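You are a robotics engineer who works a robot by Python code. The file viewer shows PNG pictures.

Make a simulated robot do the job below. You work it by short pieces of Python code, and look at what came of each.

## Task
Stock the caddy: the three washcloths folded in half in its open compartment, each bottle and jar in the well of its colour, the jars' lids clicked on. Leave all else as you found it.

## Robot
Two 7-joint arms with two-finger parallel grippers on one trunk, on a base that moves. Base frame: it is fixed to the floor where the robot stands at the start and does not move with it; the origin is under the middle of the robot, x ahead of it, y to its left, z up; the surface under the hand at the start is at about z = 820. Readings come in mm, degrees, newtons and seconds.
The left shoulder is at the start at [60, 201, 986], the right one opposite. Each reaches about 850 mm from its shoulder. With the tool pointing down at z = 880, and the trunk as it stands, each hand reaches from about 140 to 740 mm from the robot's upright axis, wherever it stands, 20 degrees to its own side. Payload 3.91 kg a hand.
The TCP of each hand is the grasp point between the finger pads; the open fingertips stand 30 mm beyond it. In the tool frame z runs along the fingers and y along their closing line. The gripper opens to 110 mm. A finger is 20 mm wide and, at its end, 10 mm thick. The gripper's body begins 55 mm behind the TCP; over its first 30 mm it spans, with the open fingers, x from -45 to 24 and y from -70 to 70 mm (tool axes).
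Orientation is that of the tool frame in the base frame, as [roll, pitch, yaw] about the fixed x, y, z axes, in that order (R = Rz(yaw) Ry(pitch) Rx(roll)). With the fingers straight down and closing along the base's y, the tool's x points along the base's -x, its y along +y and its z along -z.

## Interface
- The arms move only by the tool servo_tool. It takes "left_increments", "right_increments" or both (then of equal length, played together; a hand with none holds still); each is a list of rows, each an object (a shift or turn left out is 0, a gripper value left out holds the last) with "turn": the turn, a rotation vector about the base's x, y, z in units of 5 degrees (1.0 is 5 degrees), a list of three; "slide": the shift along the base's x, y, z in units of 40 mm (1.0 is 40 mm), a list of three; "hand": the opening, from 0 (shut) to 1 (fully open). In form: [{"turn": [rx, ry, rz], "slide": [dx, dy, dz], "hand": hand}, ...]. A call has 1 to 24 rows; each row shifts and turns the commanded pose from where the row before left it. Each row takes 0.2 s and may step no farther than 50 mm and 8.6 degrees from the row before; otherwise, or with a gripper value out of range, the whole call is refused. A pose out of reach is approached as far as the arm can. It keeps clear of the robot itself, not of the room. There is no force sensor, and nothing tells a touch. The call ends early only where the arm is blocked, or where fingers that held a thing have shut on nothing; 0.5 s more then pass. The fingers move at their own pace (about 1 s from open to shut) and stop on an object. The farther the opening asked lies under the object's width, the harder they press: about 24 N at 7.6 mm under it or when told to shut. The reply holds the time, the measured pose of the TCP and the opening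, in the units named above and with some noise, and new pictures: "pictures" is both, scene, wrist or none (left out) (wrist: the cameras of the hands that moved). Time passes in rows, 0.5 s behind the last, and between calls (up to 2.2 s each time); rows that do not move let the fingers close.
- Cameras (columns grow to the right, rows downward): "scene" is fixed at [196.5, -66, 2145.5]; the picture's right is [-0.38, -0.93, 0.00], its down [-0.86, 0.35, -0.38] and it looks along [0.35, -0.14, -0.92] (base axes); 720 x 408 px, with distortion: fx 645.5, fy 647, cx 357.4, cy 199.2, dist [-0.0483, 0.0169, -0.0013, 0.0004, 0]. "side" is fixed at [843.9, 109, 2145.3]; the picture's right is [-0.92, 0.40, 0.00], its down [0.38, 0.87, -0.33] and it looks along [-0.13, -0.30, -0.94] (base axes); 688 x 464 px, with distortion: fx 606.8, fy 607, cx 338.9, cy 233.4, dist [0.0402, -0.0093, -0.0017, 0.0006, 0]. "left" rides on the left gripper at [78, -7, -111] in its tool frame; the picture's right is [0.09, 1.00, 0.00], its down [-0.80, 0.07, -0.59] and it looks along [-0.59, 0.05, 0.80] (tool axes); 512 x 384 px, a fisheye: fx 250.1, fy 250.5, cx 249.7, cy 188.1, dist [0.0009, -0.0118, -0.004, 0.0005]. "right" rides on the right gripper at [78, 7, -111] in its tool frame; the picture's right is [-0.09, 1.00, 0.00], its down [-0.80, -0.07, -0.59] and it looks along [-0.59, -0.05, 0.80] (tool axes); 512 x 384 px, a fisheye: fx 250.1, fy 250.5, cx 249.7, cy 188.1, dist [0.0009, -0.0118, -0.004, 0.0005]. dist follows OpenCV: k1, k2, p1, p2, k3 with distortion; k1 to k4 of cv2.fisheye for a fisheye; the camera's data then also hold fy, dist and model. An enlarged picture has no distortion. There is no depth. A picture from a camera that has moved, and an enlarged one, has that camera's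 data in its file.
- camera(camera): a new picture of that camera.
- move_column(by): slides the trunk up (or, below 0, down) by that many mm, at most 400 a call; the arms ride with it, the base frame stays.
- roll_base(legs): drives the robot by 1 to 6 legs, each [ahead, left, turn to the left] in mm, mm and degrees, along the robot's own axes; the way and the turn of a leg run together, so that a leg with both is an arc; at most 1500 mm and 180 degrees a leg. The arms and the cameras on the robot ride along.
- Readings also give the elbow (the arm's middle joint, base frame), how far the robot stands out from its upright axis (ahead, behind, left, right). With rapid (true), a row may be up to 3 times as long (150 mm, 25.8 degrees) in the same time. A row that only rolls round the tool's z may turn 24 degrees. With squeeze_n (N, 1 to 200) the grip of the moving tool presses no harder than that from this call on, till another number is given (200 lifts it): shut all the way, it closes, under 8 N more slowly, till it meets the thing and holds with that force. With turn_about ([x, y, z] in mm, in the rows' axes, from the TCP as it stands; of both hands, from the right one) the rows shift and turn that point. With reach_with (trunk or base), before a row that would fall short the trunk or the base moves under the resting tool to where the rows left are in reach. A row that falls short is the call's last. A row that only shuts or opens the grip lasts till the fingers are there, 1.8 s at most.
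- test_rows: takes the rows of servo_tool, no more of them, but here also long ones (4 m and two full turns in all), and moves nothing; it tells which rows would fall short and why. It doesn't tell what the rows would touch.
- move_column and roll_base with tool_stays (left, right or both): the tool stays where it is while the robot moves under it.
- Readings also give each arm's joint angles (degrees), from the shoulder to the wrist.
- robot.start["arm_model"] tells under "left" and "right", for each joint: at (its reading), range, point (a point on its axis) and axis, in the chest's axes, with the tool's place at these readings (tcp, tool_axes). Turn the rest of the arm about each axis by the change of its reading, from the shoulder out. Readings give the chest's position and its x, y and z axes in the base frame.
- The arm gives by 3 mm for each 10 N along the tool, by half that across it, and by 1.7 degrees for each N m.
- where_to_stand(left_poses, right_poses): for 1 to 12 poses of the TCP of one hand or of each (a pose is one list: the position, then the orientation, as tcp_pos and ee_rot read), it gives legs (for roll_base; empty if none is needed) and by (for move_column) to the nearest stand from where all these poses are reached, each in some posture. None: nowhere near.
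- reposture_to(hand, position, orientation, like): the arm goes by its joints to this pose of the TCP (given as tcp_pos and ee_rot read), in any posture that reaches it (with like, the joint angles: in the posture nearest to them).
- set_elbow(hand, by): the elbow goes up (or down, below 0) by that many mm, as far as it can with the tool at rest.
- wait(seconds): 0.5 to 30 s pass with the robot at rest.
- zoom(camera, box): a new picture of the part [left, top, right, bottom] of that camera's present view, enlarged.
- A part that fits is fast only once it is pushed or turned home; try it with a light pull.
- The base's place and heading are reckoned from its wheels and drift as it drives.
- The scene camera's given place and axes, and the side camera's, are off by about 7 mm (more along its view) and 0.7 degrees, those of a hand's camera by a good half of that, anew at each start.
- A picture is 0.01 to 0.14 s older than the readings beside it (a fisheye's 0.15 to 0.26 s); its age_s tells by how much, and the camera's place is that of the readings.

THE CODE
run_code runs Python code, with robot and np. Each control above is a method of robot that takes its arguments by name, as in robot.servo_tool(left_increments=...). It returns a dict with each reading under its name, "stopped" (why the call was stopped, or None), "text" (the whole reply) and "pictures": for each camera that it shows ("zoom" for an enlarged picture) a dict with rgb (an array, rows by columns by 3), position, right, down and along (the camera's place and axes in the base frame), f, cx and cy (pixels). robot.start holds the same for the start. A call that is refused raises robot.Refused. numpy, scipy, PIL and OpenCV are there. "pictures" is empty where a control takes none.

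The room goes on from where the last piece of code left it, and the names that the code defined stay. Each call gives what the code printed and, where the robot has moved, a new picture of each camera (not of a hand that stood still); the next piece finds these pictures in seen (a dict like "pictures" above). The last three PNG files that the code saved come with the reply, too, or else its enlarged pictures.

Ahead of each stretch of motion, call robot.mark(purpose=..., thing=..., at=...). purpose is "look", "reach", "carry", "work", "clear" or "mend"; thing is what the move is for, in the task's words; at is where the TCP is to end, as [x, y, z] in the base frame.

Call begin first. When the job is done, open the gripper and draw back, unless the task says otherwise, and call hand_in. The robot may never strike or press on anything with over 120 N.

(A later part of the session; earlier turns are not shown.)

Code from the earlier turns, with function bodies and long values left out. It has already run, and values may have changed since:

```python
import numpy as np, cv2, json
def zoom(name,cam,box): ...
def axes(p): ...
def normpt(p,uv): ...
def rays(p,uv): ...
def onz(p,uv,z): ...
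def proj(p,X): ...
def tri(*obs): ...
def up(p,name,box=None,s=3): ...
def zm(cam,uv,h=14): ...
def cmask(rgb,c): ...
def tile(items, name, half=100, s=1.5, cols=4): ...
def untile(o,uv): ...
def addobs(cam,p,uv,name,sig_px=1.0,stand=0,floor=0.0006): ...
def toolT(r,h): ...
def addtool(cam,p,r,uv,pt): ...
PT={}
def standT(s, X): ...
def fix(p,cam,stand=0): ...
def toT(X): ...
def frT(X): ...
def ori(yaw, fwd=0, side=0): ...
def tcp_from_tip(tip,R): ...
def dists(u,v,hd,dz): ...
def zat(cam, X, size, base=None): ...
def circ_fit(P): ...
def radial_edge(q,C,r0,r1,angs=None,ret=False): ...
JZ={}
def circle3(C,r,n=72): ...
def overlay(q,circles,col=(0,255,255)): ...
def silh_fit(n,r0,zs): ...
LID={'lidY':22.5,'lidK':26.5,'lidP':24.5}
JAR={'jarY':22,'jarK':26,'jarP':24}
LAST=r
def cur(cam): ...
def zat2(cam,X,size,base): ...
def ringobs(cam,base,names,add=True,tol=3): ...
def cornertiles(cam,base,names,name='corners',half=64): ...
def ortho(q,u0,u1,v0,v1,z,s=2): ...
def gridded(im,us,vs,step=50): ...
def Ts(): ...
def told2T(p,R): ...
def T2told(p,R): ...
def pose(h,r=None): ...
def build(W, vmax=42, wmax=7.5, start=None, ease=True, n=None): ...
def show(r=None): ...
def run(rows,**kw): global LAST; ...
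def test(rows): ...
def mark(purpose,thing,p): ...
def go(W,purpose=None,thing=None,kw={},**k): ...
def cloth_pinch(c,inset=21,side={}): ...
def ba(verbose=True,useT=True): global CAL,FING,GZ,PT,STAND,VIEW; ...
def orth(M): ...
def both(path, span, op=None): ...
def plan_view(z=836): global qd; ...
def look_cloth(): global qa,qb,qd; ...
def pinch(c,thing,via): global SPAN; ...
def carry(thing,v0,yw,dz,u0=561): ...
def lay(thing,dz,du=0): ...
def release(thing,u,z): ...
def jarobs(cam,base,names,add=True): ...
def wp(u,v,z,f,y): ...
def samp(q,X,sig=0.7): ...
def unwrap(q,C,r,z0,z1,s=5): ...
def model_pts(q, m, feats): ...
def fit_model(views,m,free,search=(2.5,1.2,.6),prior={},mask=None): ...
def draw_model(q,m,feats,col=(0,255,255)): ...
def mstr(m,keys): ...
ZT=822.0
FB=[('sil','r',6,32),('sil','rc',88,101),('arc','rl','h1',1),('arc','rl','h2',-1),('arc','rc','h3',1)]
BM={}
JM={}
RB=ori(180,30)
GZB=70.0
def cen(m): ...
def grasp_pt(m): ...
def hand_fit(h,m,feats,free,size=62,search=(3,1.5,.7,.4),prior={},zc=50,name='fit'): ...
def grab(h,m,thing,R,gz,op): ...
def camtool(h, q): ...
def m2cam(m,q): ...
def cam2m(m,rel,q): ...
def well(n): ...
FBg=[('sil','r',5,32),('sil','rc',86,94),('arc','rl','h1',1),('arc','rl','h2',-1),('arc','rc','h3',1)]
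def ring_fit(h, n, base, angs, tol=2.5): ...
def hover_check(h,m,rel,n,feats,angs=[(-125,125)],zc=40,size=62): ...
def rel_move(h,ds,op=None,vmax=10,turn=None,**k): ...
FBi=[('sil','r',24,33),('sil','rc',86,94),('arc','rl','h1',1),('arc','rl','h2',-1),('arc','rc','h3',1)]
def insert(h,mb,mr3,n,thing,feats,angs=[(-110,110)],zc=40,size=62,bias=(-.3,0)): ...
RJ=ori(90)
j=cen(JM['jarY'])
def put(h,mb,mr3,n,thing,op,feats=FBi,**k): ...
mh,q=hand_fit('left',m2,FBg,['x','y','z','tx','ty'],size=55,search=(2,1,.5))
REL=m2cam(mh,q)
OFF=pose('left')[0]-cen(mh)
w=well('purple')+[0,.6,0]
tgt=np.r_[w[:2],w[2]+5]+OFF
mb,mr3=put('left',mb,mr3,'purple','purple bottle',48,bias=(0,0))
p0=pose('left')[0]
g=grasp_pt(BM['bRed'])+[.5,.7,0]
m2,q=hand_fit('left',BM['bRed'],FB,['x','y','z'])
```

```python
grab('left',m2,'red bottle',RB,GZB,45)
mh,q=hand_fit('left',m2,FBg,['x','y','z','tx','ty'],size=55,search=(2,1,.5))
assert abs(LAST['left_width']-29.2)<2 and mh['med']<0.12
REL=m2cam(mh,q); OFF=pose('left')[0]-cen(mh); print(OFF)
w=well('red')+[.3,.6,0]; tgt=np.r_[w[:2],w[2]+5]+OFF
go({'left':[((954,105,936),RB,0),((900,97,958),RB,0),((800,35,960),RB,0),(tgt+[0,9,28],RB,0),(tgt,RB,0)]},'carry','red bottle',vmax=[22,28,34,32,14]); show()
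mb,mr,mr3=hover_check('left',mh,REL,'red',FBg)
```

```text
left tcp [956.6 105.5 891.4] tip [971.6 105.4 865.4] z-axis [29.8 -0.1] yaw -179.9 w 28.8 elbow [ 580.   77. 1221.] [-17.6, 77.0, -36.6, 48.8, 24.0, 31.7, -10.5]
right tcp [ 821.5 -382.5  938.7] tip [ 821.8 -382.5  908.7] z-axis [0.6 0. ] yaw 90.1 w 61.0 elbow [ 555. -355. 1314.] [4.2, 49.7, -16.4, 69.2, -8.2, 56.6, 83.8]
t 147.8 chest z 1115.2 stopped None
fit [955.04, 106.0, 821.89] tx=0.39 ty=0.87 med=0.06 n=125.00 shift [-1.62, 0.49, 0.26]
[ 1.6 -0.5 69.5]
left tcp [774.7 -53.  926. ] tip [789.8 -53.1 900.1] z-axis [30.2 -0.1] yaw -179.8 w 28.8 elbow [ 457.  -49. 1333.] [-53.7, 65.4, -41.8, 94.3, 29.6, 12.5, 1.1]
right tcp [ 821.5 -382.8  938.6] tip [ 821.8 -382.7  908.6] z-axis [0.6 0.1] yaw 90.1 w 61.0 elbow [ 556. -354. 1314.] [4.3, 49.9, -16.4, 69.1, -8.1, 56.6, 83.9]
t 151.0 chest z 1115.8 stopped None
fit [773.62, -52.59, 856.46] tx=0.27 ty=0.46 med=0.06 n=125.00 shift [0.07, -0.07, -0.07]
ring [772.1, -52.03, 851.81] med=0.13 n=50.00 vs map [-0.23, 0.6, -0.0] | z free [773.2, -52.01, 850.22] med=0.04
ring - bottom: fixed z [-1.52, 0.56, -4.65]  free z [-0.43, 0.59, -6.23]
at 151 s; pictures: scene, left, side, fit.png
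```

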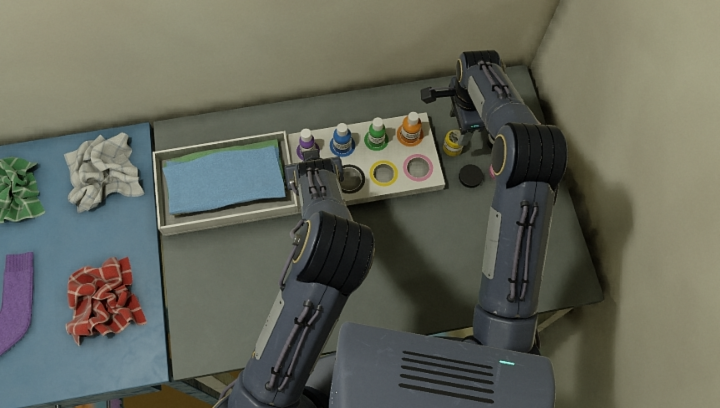

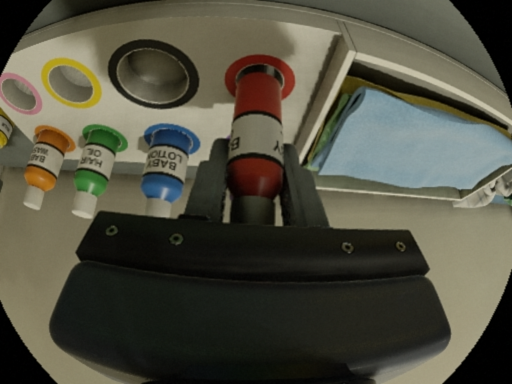

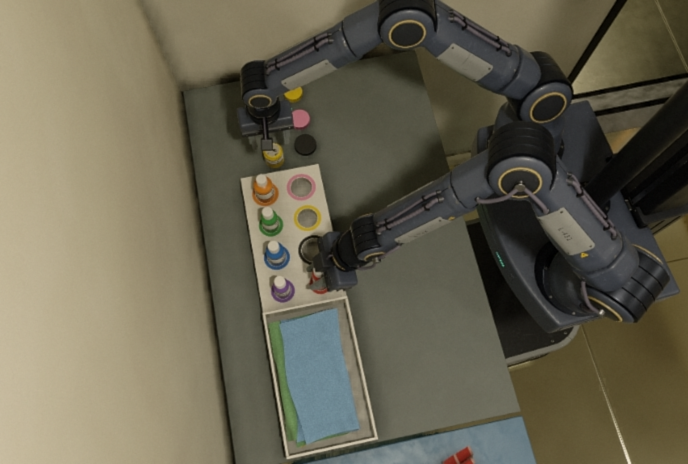

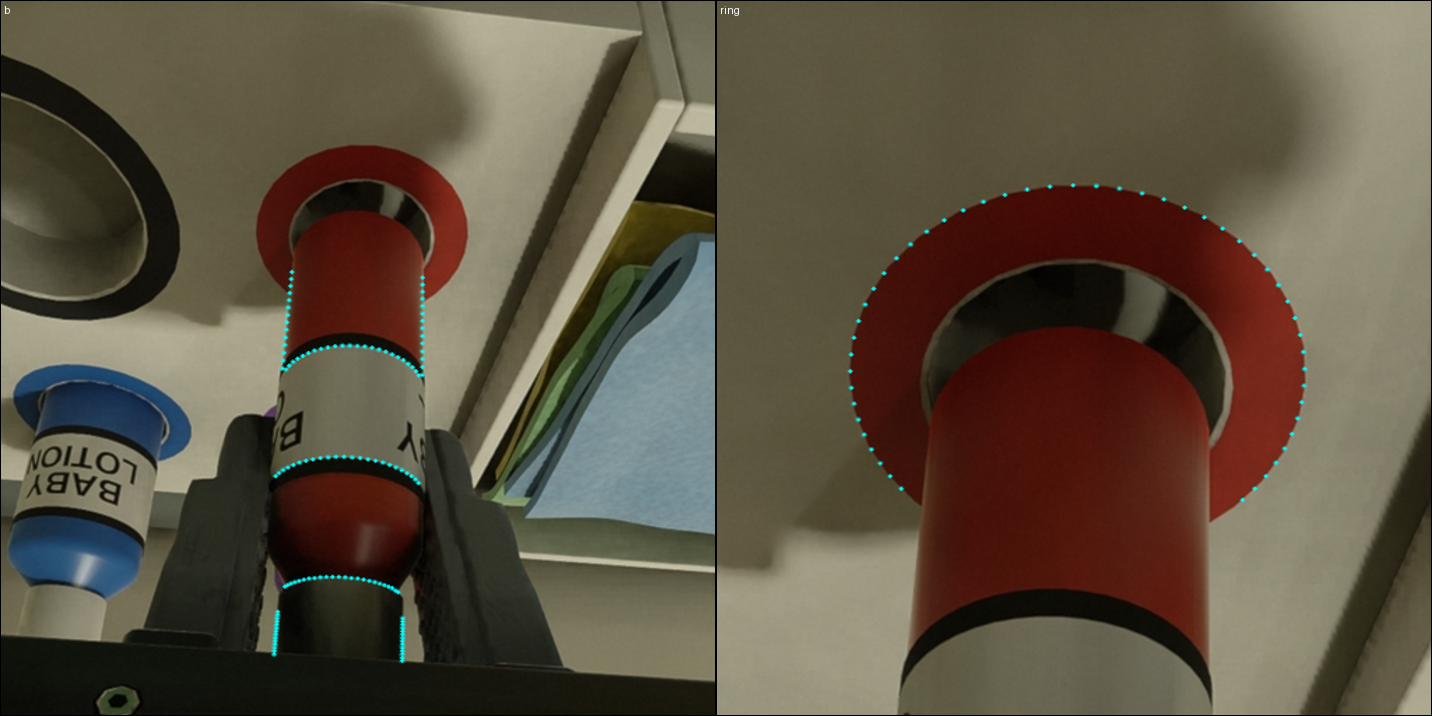

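```python
mb,mr3=put('left',mb,mr3,'red','red bottle',46,bias=(0,0))
p0=pose('left')[0]
go({'left':[(p0-45*RB[:,2],RB,46),(p0-85*RB[:,2]+[-5,0,0],RB,46),((665,110,985),RB,60)]},'clear','red bottle',vmax=[22,26,36]); show()
FJh=[('sil','r',5,19),('arc','rl','h1',1),('arc','rl','h2',-1),('arc','rt','ht',0,(-180,175))]
for n in JM: JM[n].update(r=JAR[n],rl=JAR[n]+.3,rt=JAR[n]-5.55,h1=23.9,h2=39.0,ht=52.1)
m2,q=hand_fit('right',JM['jarY'],FJh,['x','y','z'],size=40,zc=30)
_=tile([('b',draw_model(q,m2,FJh),None)],'fit2',half=256,s=1.4,cols=1)
```

```text
fit [773.06, -52.56, 845.78] tx=0.32 ty=0.58 med=0.06 n=126.00 shift [-0.05, 0.05, -0.07]
ring [772.38, -52.25, 851.81] med=0.04 n=44.00 vs map [0.05, 0.37, -0.0] | z free [772.62, -52.23, 851.49] med=0.03
ring - bottom: fixed z [-0.67, 0.31, 6.03]  free z [-0.44, 0.33, 5.71]
fit [772.74, -52.0, 833.23] tx=0.04 ty=1.39 med=0.06 n=126.00 shift [-0.03, -0.3, -0.7]
ring [771.96, -52.02, 851.81] med=0.10 n=44.00 vs map [-0.37, 0.61, -0.0] | z free [773.11, -52.01, 850.42] med=0.03
ring - bottom: fixed z [-0.78, -0.02, 18.58]  free z [0.37, -0.01, 17.19]
left tcp [773.8 -52.1 903.4] tip [788.9 -52.1 877.5] z-axis [30.2 -0.1] yaw -179.8 w 28.8 elbow [ 469.  -49. 1322.] [-51.5, 67.4, -39.3, 94.3, 29.9, 9.3, 0.6]
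right tcp [ 821.5 -382.9  938.7] tip [ 821.8 -382.8  908.7] z-axis [0.6 0.1] yaw 90.1 w 61.0 elbow [ 556. -354. 1314.] [4.3, 49.9, -16.4, 69.1, -8.1, 56.6, 83.9]
t 153.0 chest z 1115.9 stopped None
fit [772.41, -52.05, 833.62] tx=0.31 ty=0.32 med=0.08 n=120.00 shift [-0.33, -0.05, 0.39]
ring [772.23, -52.87, 851.81] med=0.04 n=44.00 vs map [-0.1, -0.24, -0.0] | z free [772.47, -52.85, 851.53] med=0.02
released: ring-bottom [ 0.1 -0.8 17.9]
left tcp [664.3 110.7 985.9] tip [679.3 110.7 959.9] z-axis [29.9  0.1] yaw 179.7 w 58.8 elbow [ 392.  108. 1428.] [-44.9, 32.6, -43.4, 124.7, 15.7, 2.7, -13.6]
right tcp [ 821.3 -382.2  938.9] tip [ 821.7 -382.2  908.9] z-axis [0.6 0. ] yaw 90.1 w 61.0 elbow [ 556. -354. 1314.] [4.3, 50.0, -16.4, 69.0, -8.1, 56.7, 83.8]
t 156.4 chest z 1115.8 stopped None
fit [820.35, -382.85, 822.16] tx=0.00 ty=0.00 med=0.04 n=147.00 shift [-0.75, -0.5, 0.16]
at 156 s; pictures: scene, left, side, fit.png, fit2.png
```

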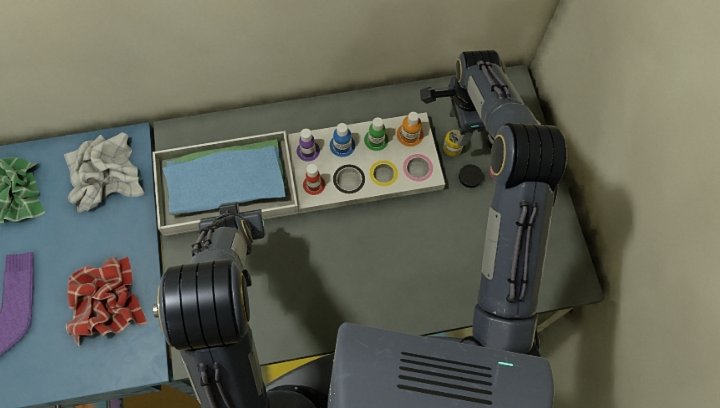

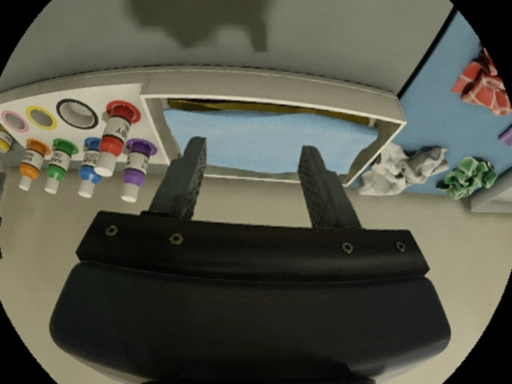

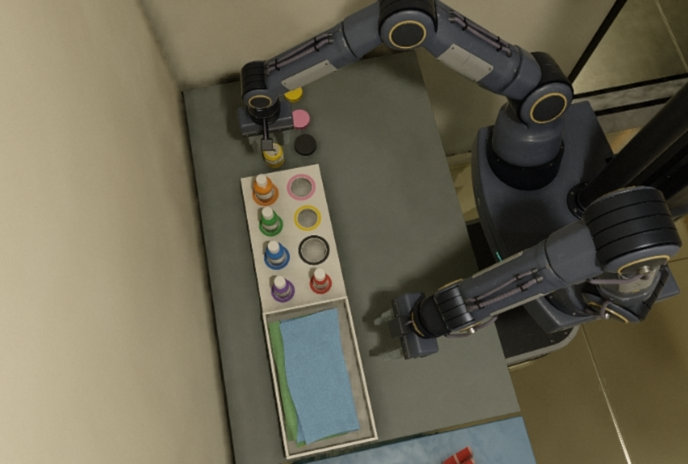

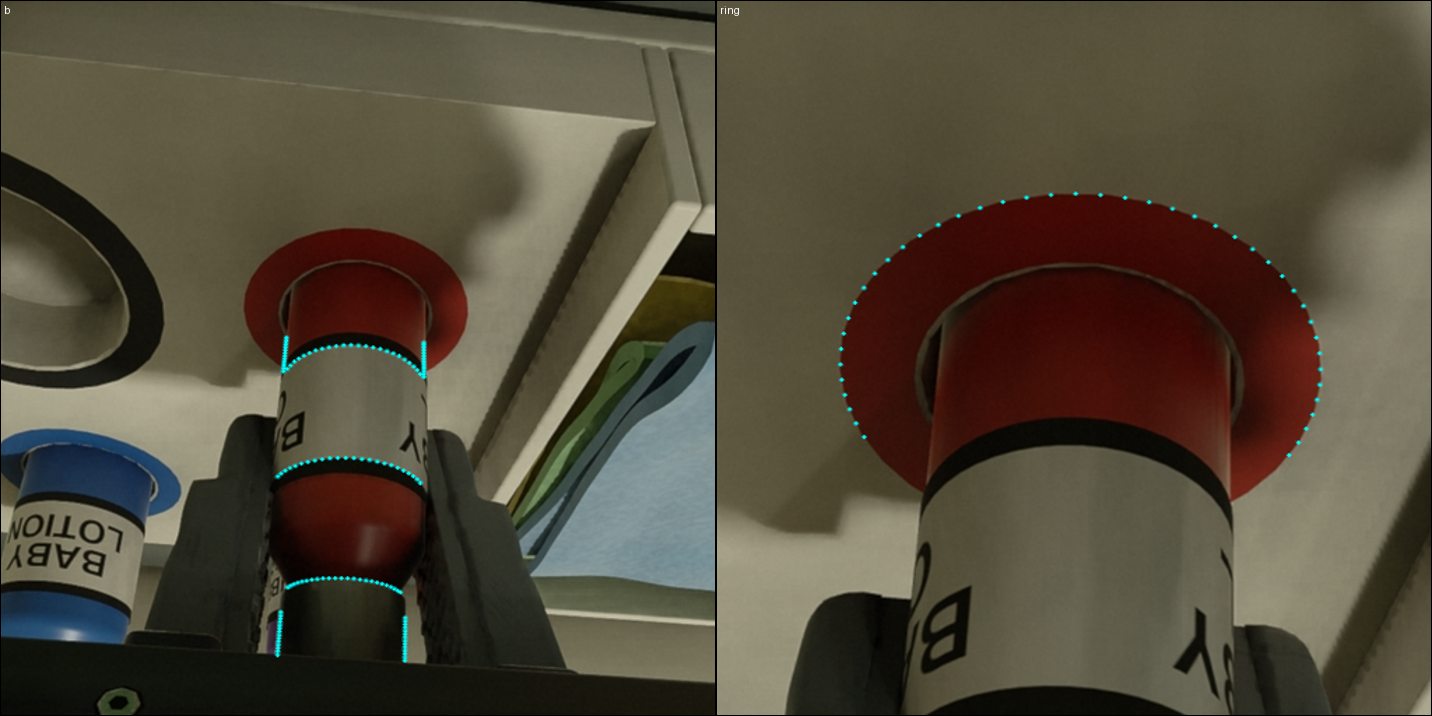

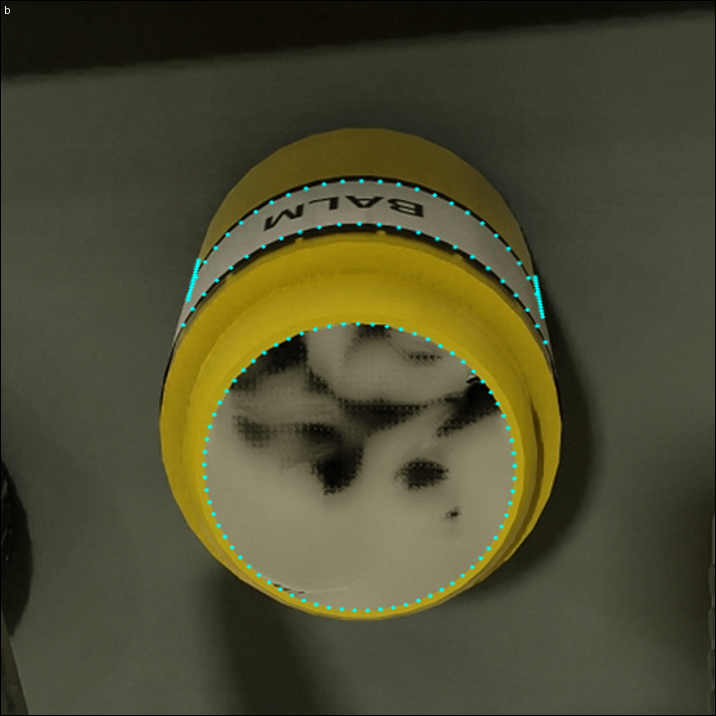

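```python
GZJ=55.0
FJg=[('sil','r',4,16),('arc','rl','h1',1),('arc','rl','h2',-1),('arc','rt','ht',0,(-180,175))]
grab('right',m2,'yellow jar',RJ,GZJ,60)
mh,q=hand_fit('right',m2,FJg,['x','y','z','tx','ty'],size=42,zc=30,search=(2,1,.5))
_=tile([('b',draw_model(q,mh,FJg),None)],'fit2',half=256,s=1.2,cols=1)
assert abs(LAST['right_width']-43.2)<2 and mh['med']<0.15
REL=m2cam(mh,q); OFF=pose('right')[0]-cen(mh); print(OFF)
w=well('yellow')+[-.6,-.7,0]; tgt=np.r_[w[:2],w[2]+5]+OFF
go({'right':[((816,-383,905),RJ,0),((780,-350,925),RJ,0),((772,-270,926),RJ,0),(tgt+[0,-6,11],RJ,0),(tgt,RJ,0)]},'carry','yellow jar',vmax=[20,26,32,28,12]); show()
mb,mr,mr3=hover_check('right',mh,REL,'yellow',FJg,angs=[(-100,100)],zc=22,size=48)
```

```text
left tcp [664.6 110.1 985.8] tip [679.5 110.3 959.8] z-axis [29.8  0.2] yaw 179.8 w 58.8 elbow [ 393.  106. 1427.] [-45.2, 32.8, -43.7, 124.6, 15.8, 2.7, -13.5]
right tcp [ 820.7 -382.6  877.4] tip [ 820.5 -382.6  847.4] z-axis [-0.5  0.1] yaw 90.0 w 42.8 elbow [ 578. -355. 1279.] [6.7, 56.7, -16.3, 67.9, -7.4, 51.7, 83.4]
t 159.1 chest z 1115.8 stopped None
fit [819.91, -382.66, 822.06] tx=0.09 ty=0.11 med=0.03 n=147.00 shift [-0.44, 0.19, -0.1]
[ 0.8  0.  55.3]
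left tcp [664.6 110.6 985.8] tip [679.5 110.7 959.8] z-axis [29.8  0.2] yaw 179.8 w 58.8 elbow [ 393.  106. 1427.] [-45.3, 32.8, -43.8, 124.6, 15.8, 2.8, -13.5]
right tcp [ 772.  -209.6  912.5] tip [ 772.  -209.6  882.5] z-axis [-0.1 -0. ] yaw 90.0 w 42.8 elbow [ 550. -267. 1333.] [-15.1, 52.6, -17.3, 83.9, -8.8, 46.7, 104.5]
t 162.1 chest z 1115.6 stopped None
fit [771.67, -209.73, 857.26] tx=-0.13 ty=-0.30 med=0.04 n=147.00 shift [0.01, -0.02, 0.01]
ring [771.62, -209.85, 851.81] med=0.06 n=40.00 vs map [-0.81, -1.2, -0.02] | z free [771.65, -209.74, 852.26] med=0.04
ring - bottom: fixed z [-0.05, -0.12, -5.45]  free z [-0.02, -0.01, -5.0]
at 162 s; pictures: scene, right, side, fit2.png, fit.png
```

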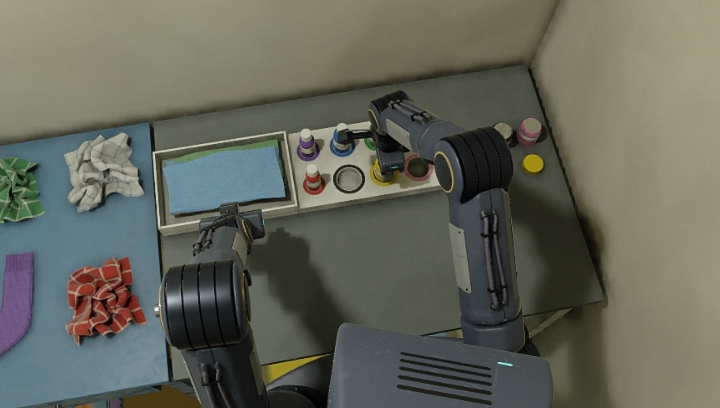

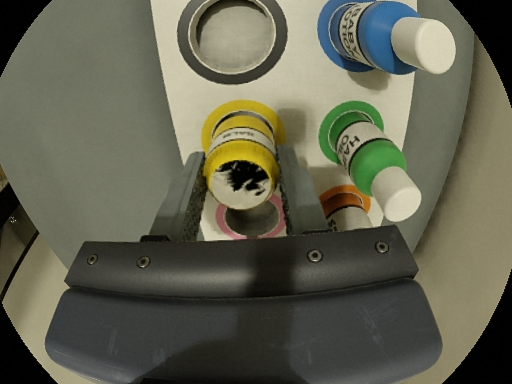

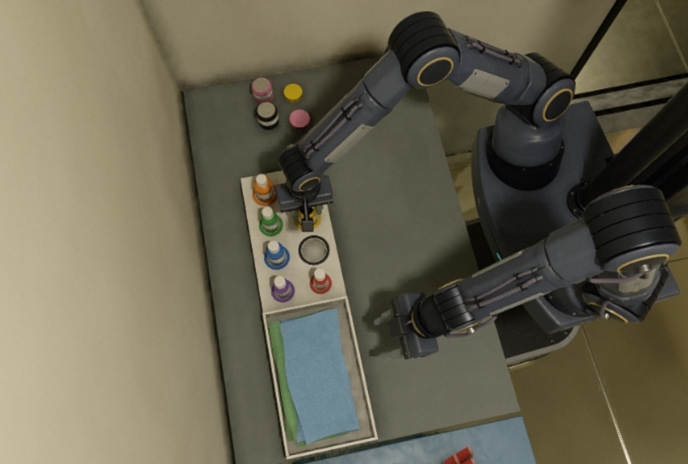

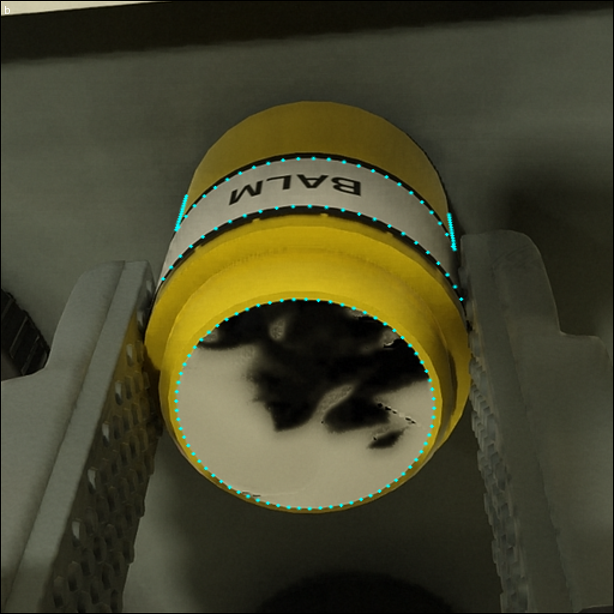

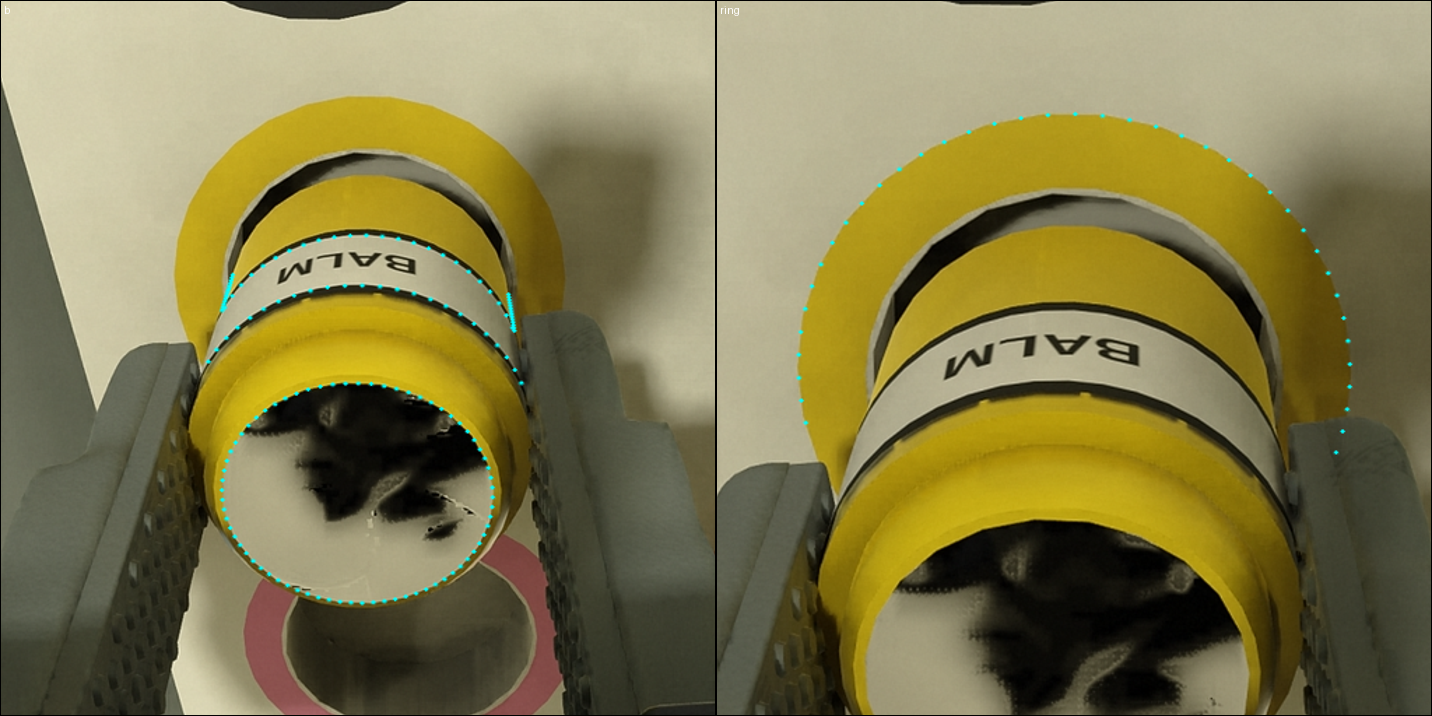

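```python
DEPTH=20.0
FJi=[('arc','rl','h1',1),('arc','rl','h2',-1),('arc','rt','ht',0,(-180,175))]
JK=dict(angs=[(-85,85)],zc=30,size=48,bias=(0,0))
mb,mr3=put('right',mb,mr3,'yellow','yellow jar',58,feats=FJi,**JK); JW={'jarY':(mb,mr3)}
p0=pose('right')[0]; j=cen(JM['jarK'])+[-.7,-.4,0]
mark('clear','yellow jar',p0+[0,0,45]); run(rel_move('right',[[0,0,45]],vmax=22))
go({'right':[((772,-300,945),RJ,62),((800,-420,945),RJ,68),((j[0],j[1],932),RJ,68)]},'reach','black jar',vmax=[36,38,28]); show()
m2,q=hand_fit('right',JM['jarK'],FJg,['x','y','z'],size=42,zc=30)
_=tile([('b',draw_model(q,m2,FJg),None)],'fit2',half=256,s=1.2,cols=1)
```

```text
fit [771.17, -210.15, 847.36] tx=-0.09 ty=-0.25 med=0.03 n=119.00 shift [0.03, 0.08, 0.08]
ring [771.52, -208.7, 851.81] med=0.08 n=34.00 vs map [-0.91, -0.06, -0.02] | z free [771.46, -209.04, 850.47] med=0.04
ring - bottom: fixed z [0.35, 1.45, 4.45]  free z [0.29, 1.12, 3.11]
NOT IN
Traceback (most recent call last):
  File "code83", line 4, in <module>
    mb,mr3=put('right',mb,mr3,'yellow','yellow jar',58,feats=FJi,**JK); JW={'jarY':(mb,mr3)}
           ~~~^^^^^^^^^^^^^^^^^^^^^^^^^^^^^^^^^^^^^^^^^^^^^^^^^^^^^^^^
  File "code77", line 3, in put
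    if not ok: raise RuntimeError('not in')
               ^^^^^^^^^^^^^^^^^^^^^^^^^^^^
RuntimeError: not in
at 163 s; pictures: scene, right, side, fit.png
```

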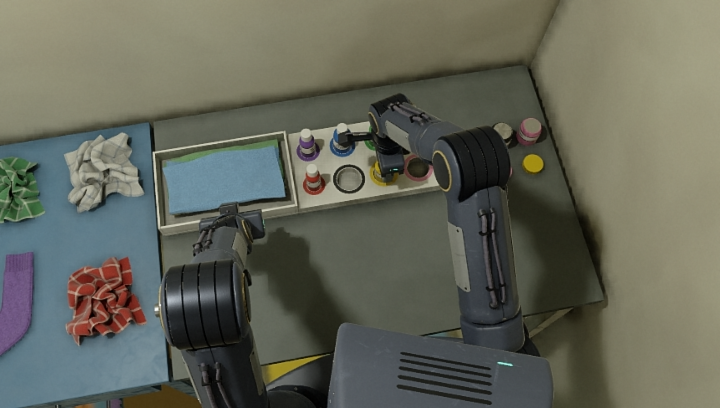

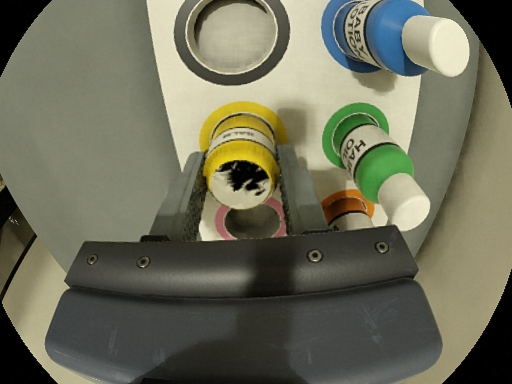

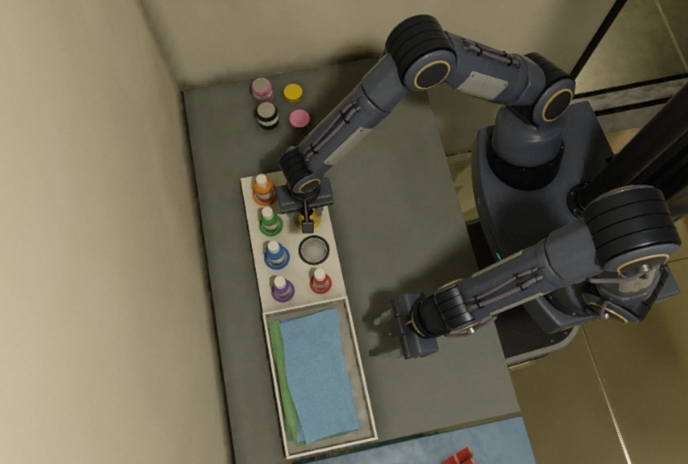

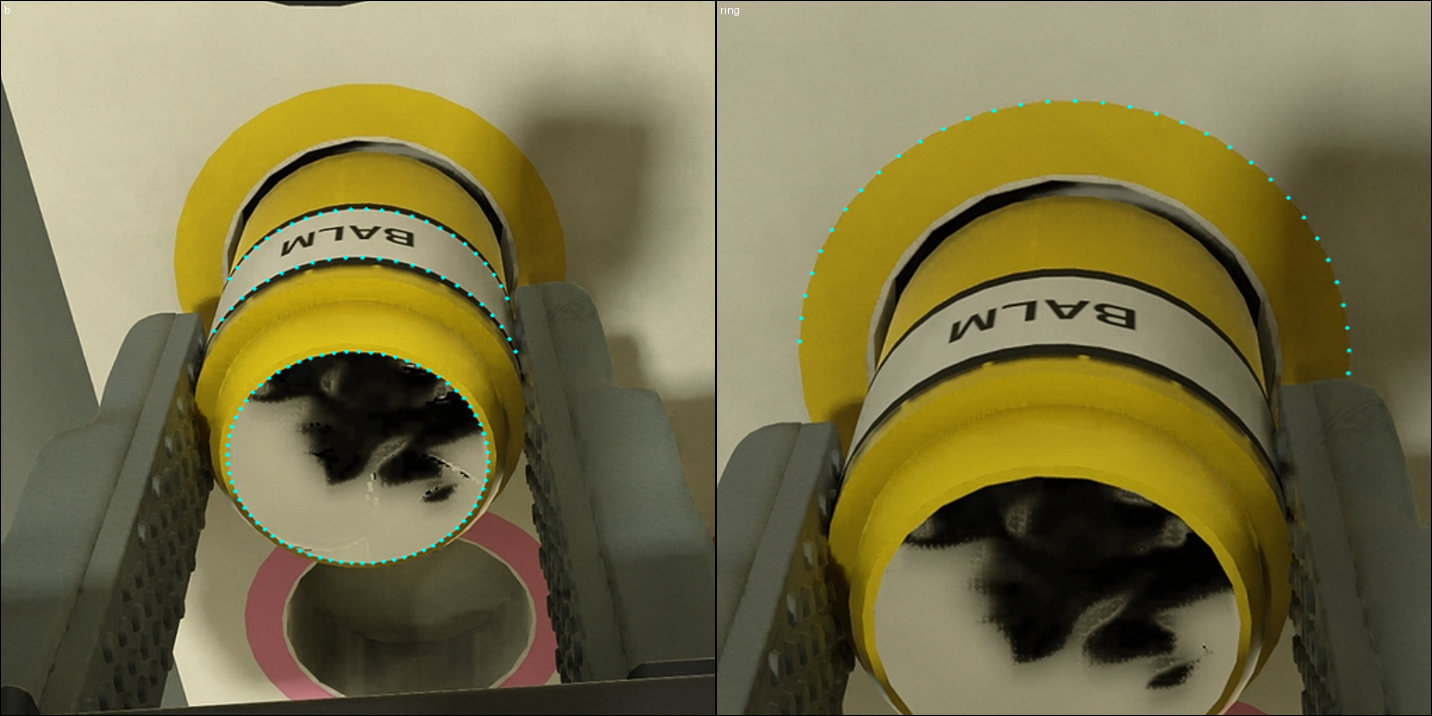

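```python
mb,mr,mr3=hover_check('right',mh,REL,'yellow',FJi,angs=[(-85,85)],zc=30,size=48); show()
print(cur('right')['age_s'])
```

```text
fit [771.2, -210.14, 847.41] tx=-0.09 ty=-0.29 med=0.03 n=119.00 shift [0.07, 0.07, 0.14]
ring [771.51, -208.7, 851.81] med=0.08 n=34.00 vs map [-0.92, -0.06, -0.02] | z free [771.46, -209.04, 850.48] med=0.04
ring - bottom: fixed z [0.31, 1.44, 4.4]  free z [0.26, 1.1, 3.07]
left tcp [664.6 110.6 985.7] tip [679.5 110.7 959.7] z-axis [29.8  0.2] yaw 179.8 w 58.8 elbow [ 393.  106. 1427.] [-45.3, 32.8, -43.8, 124.6, 15.8, 2.8, -13.5]
right tcp [ 771.7 -210.2  902.3] tip [ 771.7 -210.2  872.3] z-axis [-0.1 -0. ] yaw 90.0 w 42.8 elbow [ 554. -266. 1328.] [-14.6, 53.7, -17.3, 83.9, -8.7, 45.5, 104.4]
t 163.0 chest z 1115.6 stopped None
0.179
at 163 s; pictures: fit.png
```

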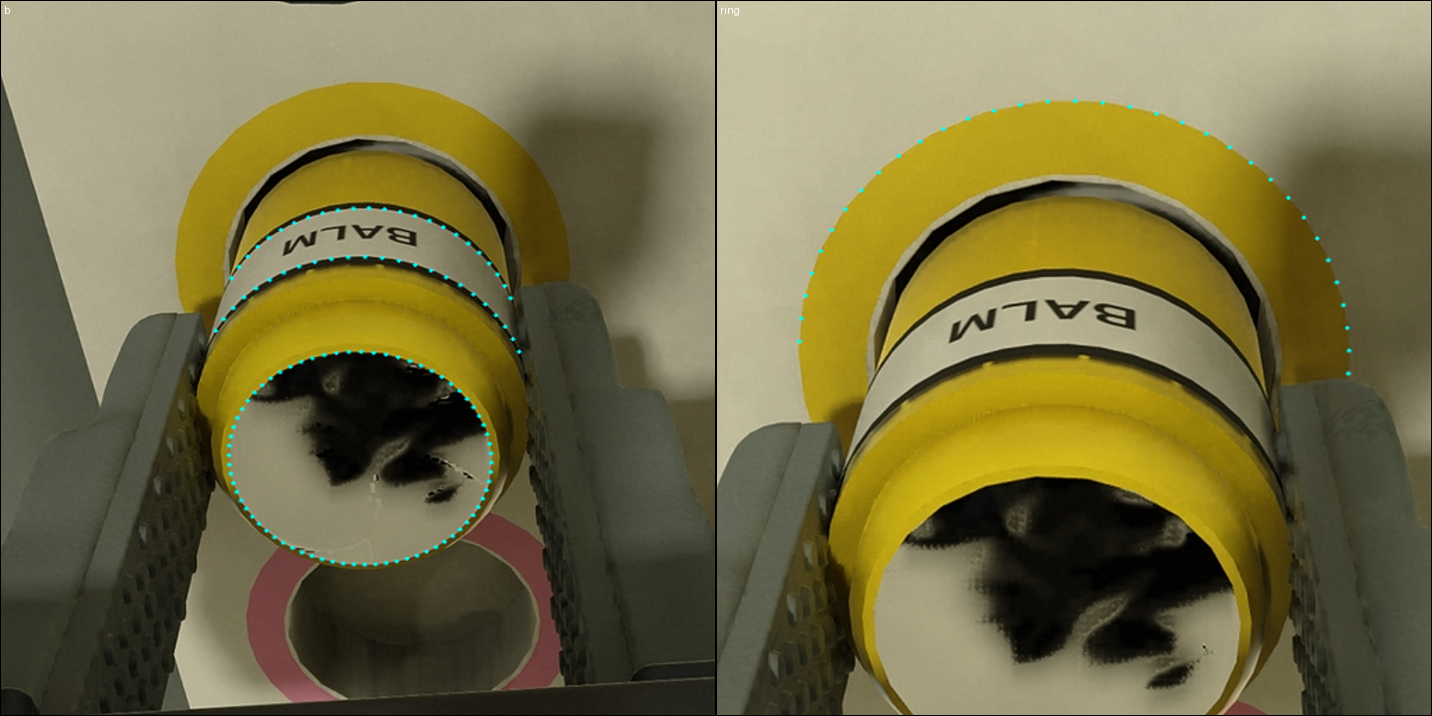

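```python
def settle(rows):
    for h in rows: rows[h]=rows[h]+[{'slide':[0,0,0]}]
    return rows
mark('carry','yellow jar',pose('right')[0]-[0,0,15.3])
run(settle(rel_move('right',[[0.15,0.6,-15.3]],vmax=7)))
mb,mr,mr3=hover_check('right',mh,REL,'yellow',FJi,angs=[(-70,70)],zc=30,size=48); show()
```

```text
fit [771.21, -209.63, 834.41] tx=-0.21 ty=-0.40 med=0.03 n=119.00 shift [0.03, 0.07, 0.12]
ring [771.67, -209.08, 851.81] med=0.04 n=28.00 vs map [-0.76, -0.43, -0.02] | z free [771.7, -208.89, 852.48] med=0.04
ring - bottom: fixed z [0.46, 0.55, 17.4]  free z [0.49, 0.73, 18.07]
left tcp [664.1 110.5 985.9] tip [679.  110.7 959.9] z-axis [29.8  0.2] yaw 179.8 w 58.8 elbow [ 393.  106. 1427.] [-45.2, 32.9, -43.7, 124.6, 15.8, 2.8, -13.5]
right tcp [ 771.5 -209.6  889.5] tip [ 771.6 -209.7  859.5] z-axis [ 0.1 -0.1] yaw 90.0 w 42.8 elbow [ 561. -262. 1320.] [-14.3, 55.3, -17.4, 83.8, -8.6, 43.8, 104.5]
t 164.1 chest z 1115.8 stopped None
at 164 s; pictures: scene, right, side, fit.png
```

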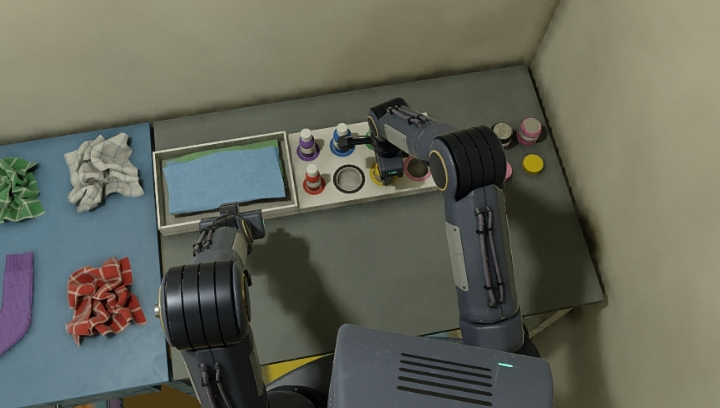

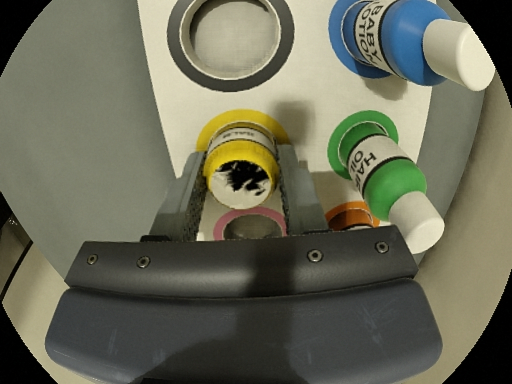

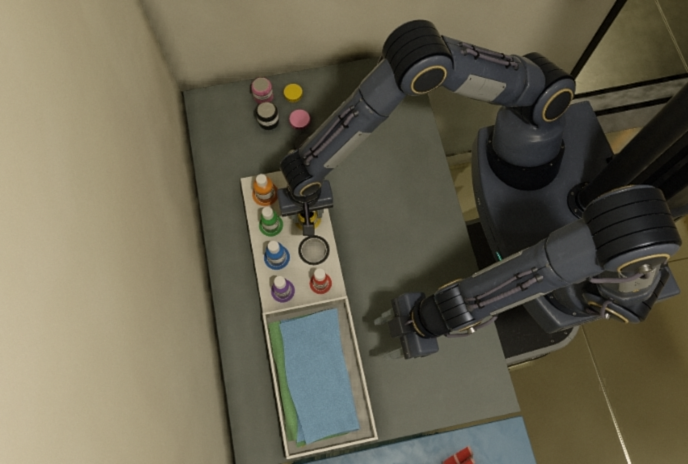

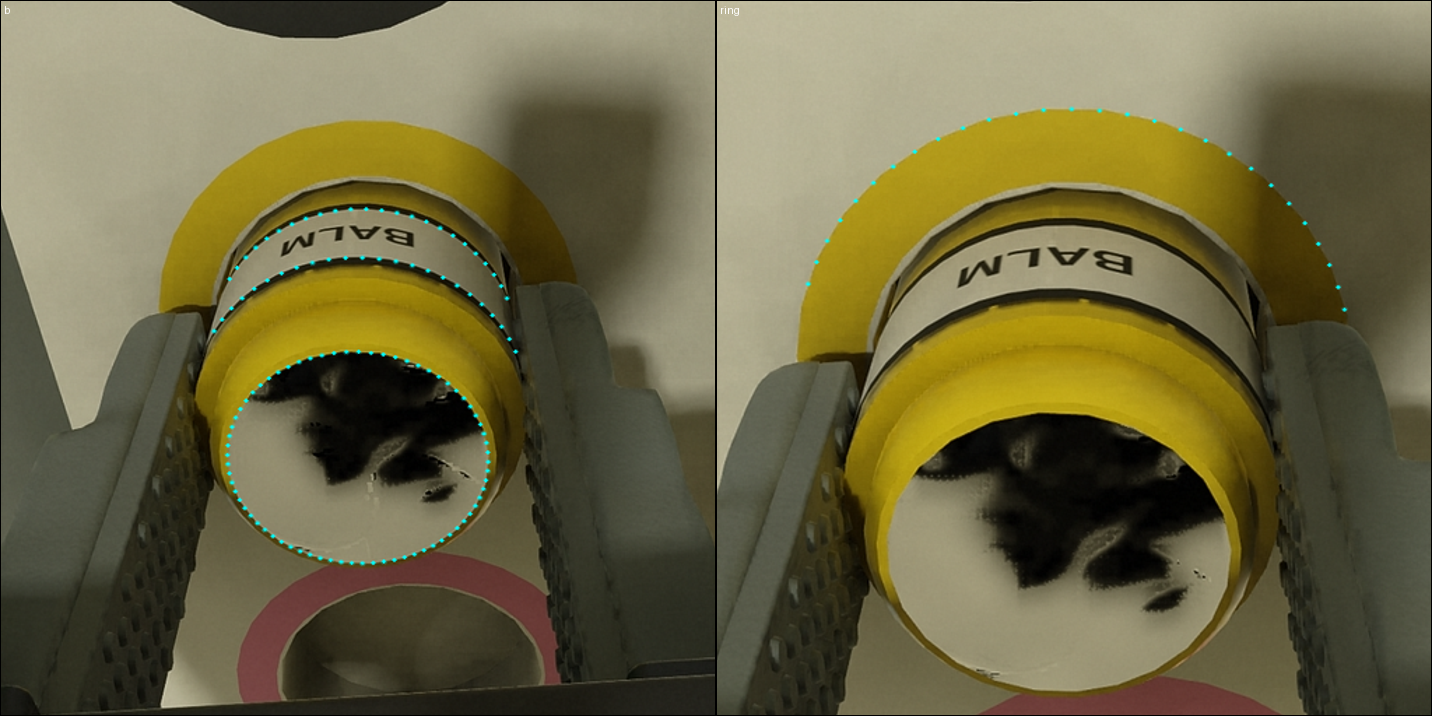

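```python
DEPTH=18.6
mark('clear','yellow jar',pose('right')[0]+[0,0,45]); run({'right':[{'hand':58/110}]})
mb2,q=hand_fit('right',mb,FJi,['x','y','z'],size=48,zc=30); mr,mr3,im=ring_fit('right','yellow',cur('right'),[(-80,80)]); print(cen(mr3)-cen(mb2)); JW={'jarY':(mb2,mr3)}
run(rel_move('right',[[0,0,45]],vmax=22)); j=cen(JM['jarK'])+[-.7,-.4,0]
rows,_=build({'right':[((772,-300,945),RJ,62),((800,-420,945),RJ,68),((j[0],j[1],932),RJ,68)]},vmax=[36,38,28]); assert test(rows)=='every row is in reach'
mark('reach','black jar',(j[0],j[1],932)); run(settle(rows)); show()
m2,q=hand_fit('right',JM['jarK'],FJg,['x','y','z'],size=42,zc=30)
_=tile([('b',draw_model(q,m2,FJg),None)],'fit2',half=256,s=1.2,cols=1)
```

```text
fit [771.46, -209.86, 834.88] tx=-0.21 ty=-0.40 med=0.04 n=119.00 shift [0.25, -0.23, 0.47]
ring [771.5, -209.48, 851.81] med=0.05 n=32.00 vs map [-0.94, -0.83, -0.02] | z free [771.57, -209.26, 852.55] med=0.05
[ 0.1  0.6 17.7]
left tcp [665.  110.1 985.8] tip [679.9 110.2 959.8] z-axis [29.8  0.2] yaw 179.8 w 58.8 elbow [ 393.  106. 1427.] [-45.2, 32.8, -43.7, 124.5, 15.8, 2.8, -13.5]
right tcp [ 817.3 -490.6  932.2] tip [ 817.3 -490.6  902.2] z-axis [-0.1  0.1] yaw 90.1 w 66.6 elbow [ 556. -403. 1288.] [16.2, 51.5, -16.0, 59.5, -6.3, 61.5, 71.4]
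t 168.8 chest z 1115.5 stopped None
fit [817.3, -490.17, 822.16] tx=0.00 ty=0.00 med=0.04 n=147.00 shift [-0.7, -0.43, 0.16]
at 169 s; pictures: scene, right, side, fit2.png
```

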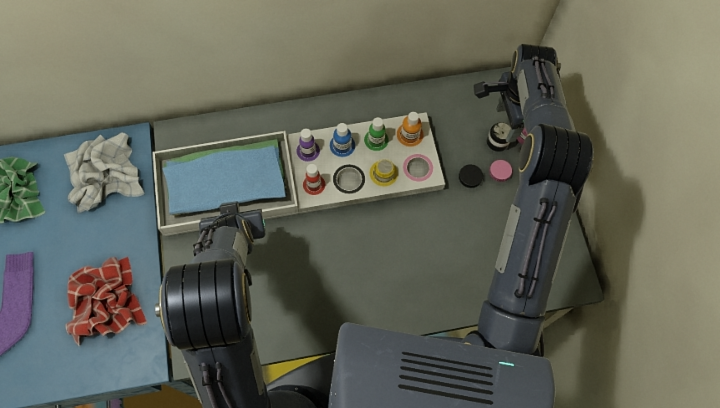

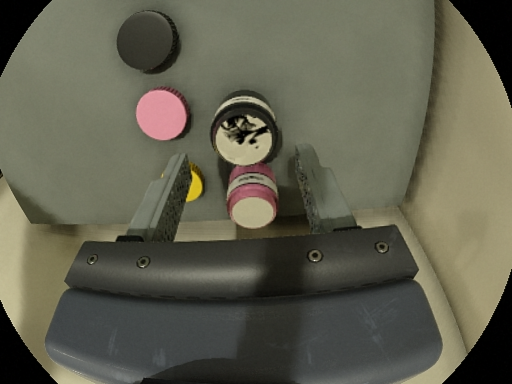

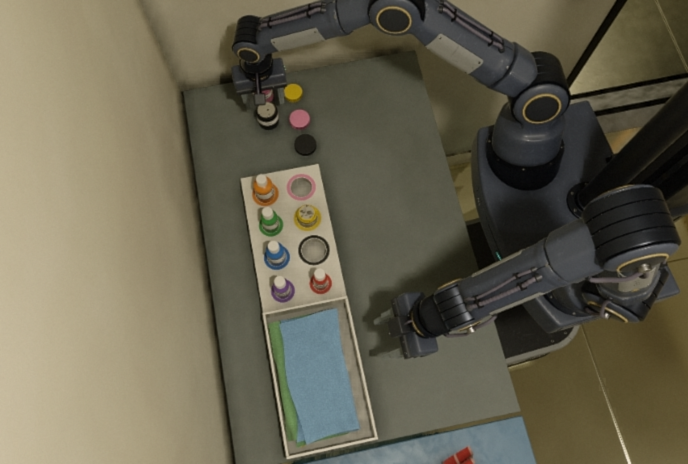

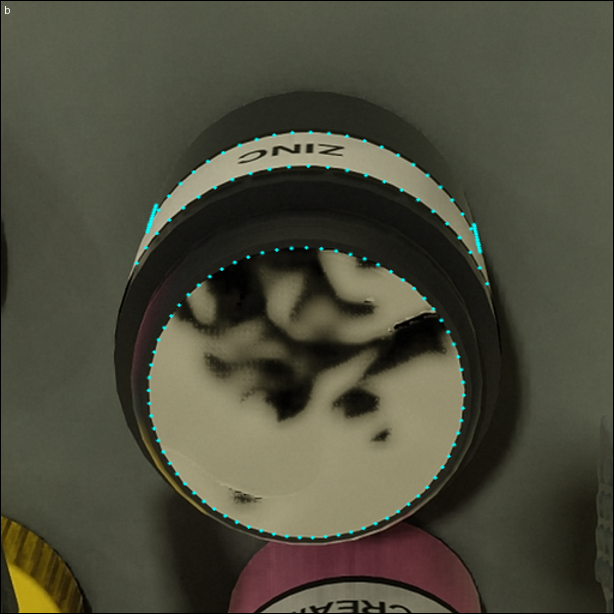

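```python
FL=[('arc','r','h',0,(105,255)),('arc','r',0.3,0,(-50,50))]
LM={}
for n in LID:
    m=dict(x=PT[n][0],y=PT[n][1],z=ZT,tx=0.,ty=0.,r=LID[n],h=11.5)
    LM[n]=fit_model([(fix(JZ[c,n],c),FL) for c in('scene','side')],m,['x','y','r','h'],search=(1.5,.8,.5)); print(n,mstr(LM[n],['r','h','med']))
it=[]
for n in('lidK','lidP'):
    mm,q_=hand_fit('right',LM[n],FL,['x','y'],size=36,zc=6,search=(2,1,.5)); it.append((n,draw_model(q_,mm,FL),None))
mP,q_=hand_fit('right',JM['jarP'],FJg,['x','y'],size=36,zc=30,search=(1.5,.7,.4)); it.append(('P',draw_model(q_,mP,FJg),None))
_=tile(it,'lids',half=256,s=1,cols=3)
grab('right',m2,'black jar',RJ,GZJ,66)
mh,q=hand_fit('right',m2,FJg,['x','y','z','tx','ty'],size=44,zc=30,search=(2,1,.5))
assert abs(LAST['right_width']-51)<2 and mh['med']<0.15
REL=m2cam(mh,q); OFF=pose('right')[0]-cen(mh); print(OFF)
w=well('black')+[-.7,-.6,0]; tgt=np.r_[w[:2],w[2]+5]+OFF
rows,_=build({'right':[((815,-487,905),RJ,0),((782,-410,948),RJ,0),((772,-270,962),RJ,0),(tgt+[0,-12,44],RJ,0),(tgt+[0,0,16],RJ,0),(tgt,RJ,0)]},vmax=[20,32,38,34,20,12]); assert test(rows)=='every row is in reach'
mark('carry','black jar',tgt); run(settle(rows)); show()
mb,mr,mr3=hover_check('right',mh,REL,'black',FJg,angs=[(-85,85)],zc=22,size=52)
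```

```text
lidY [745.07, -551.92, 822.0] r=23.16 h=10.05 med=0.12
lidK [742.28, -405.78, 822.0] r=28.30 h=5.41 med=0.15
lidP [742.81, -475.14, 822.0] r=25.21 h=9.69 med=0.11
fit [740.07, -405.14, 822.0] tx=0.00 ty=0.00 med=0.21 n=49.00 shift [-2.21, 0.63, 0.0]
fit [742.17, -475.95, 822.0] tx=0.00 ty=0.00 med=0.15 n=50.00 shift [-0.64, -0.81, 0.0]
fit [818.27, -561.03, 822.0] tx=0.00 ty=0.00 med=0.06 n=147.00 shift [-0.71, -0.55, 0.0]
left tcp [665.  110.  985.8] tip [679.9 110.1 959.8] z-axis [29.8  0.2] yaw 179.7 w 58.8 elbow [ 393.  106. 1427.] [-45.2, 32.8, -43.7, 124.5, 15.8, 2.8, -13.5]
right tcp [ 817.3 -489.4  877. ] tip [ 817.4 -489.4  847. ] z-axis [0.2 0.1] yaw 90.0 w 51.0 elbow [ 571. -406. 1260.] [18.0, 56.8, -15.8, 59.8, -5.7, 55.4, 71.2]
t 171.8 chest z 1115.5 stopped None
fit [816.77, -489.21, 821.98] tx=-0.16 ty=0.11 med=0.04 n=147.00 shift [-0.53, 0.97, -0.18]
[ 0.5 -0.2 55. ]
left tcp [665.  111.  985.6] tip [679.9 111.2 959.6] z-axis [29.8  0.2] yaw 179.8 w 58.8 elbow [ 394.  106. 1428.] [-44.8, 32.9, -43.4, 124.6, 15.8, 2.6, -13.5]
right tcp [ 771.7 -130.9  912.5] tip [ 771.7 -131.1  882.5] z-axis [-0.  -0.4] yaw 89.6 w 51.0 elbow [ 553. -221. 1323.] [-22.3, 57.7, -15.9, 79.1, -8.6, 49.0, 113.7]
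t 175.9 chest z 1116.6 stopped None
fit [770.99, -130.96, 857.74] tx=-0.38 ty=0.47 med=0.04 n=147.00 shift [-0.1, 0.13, 0.08]
ring [771.59, -131.73, 851.81] med=0.05 n=34.00 vs map [-0.74, -1.07, -0.0] | z free [771.6, -131.67, 852.05] med=0.04
ring - bottom: fixed z [0.6, -0.77, -5.93]  free z [0.6, -0.71, -5.69]
at 176 s; pictures: scene, right, side, lids.png, fit.png
```

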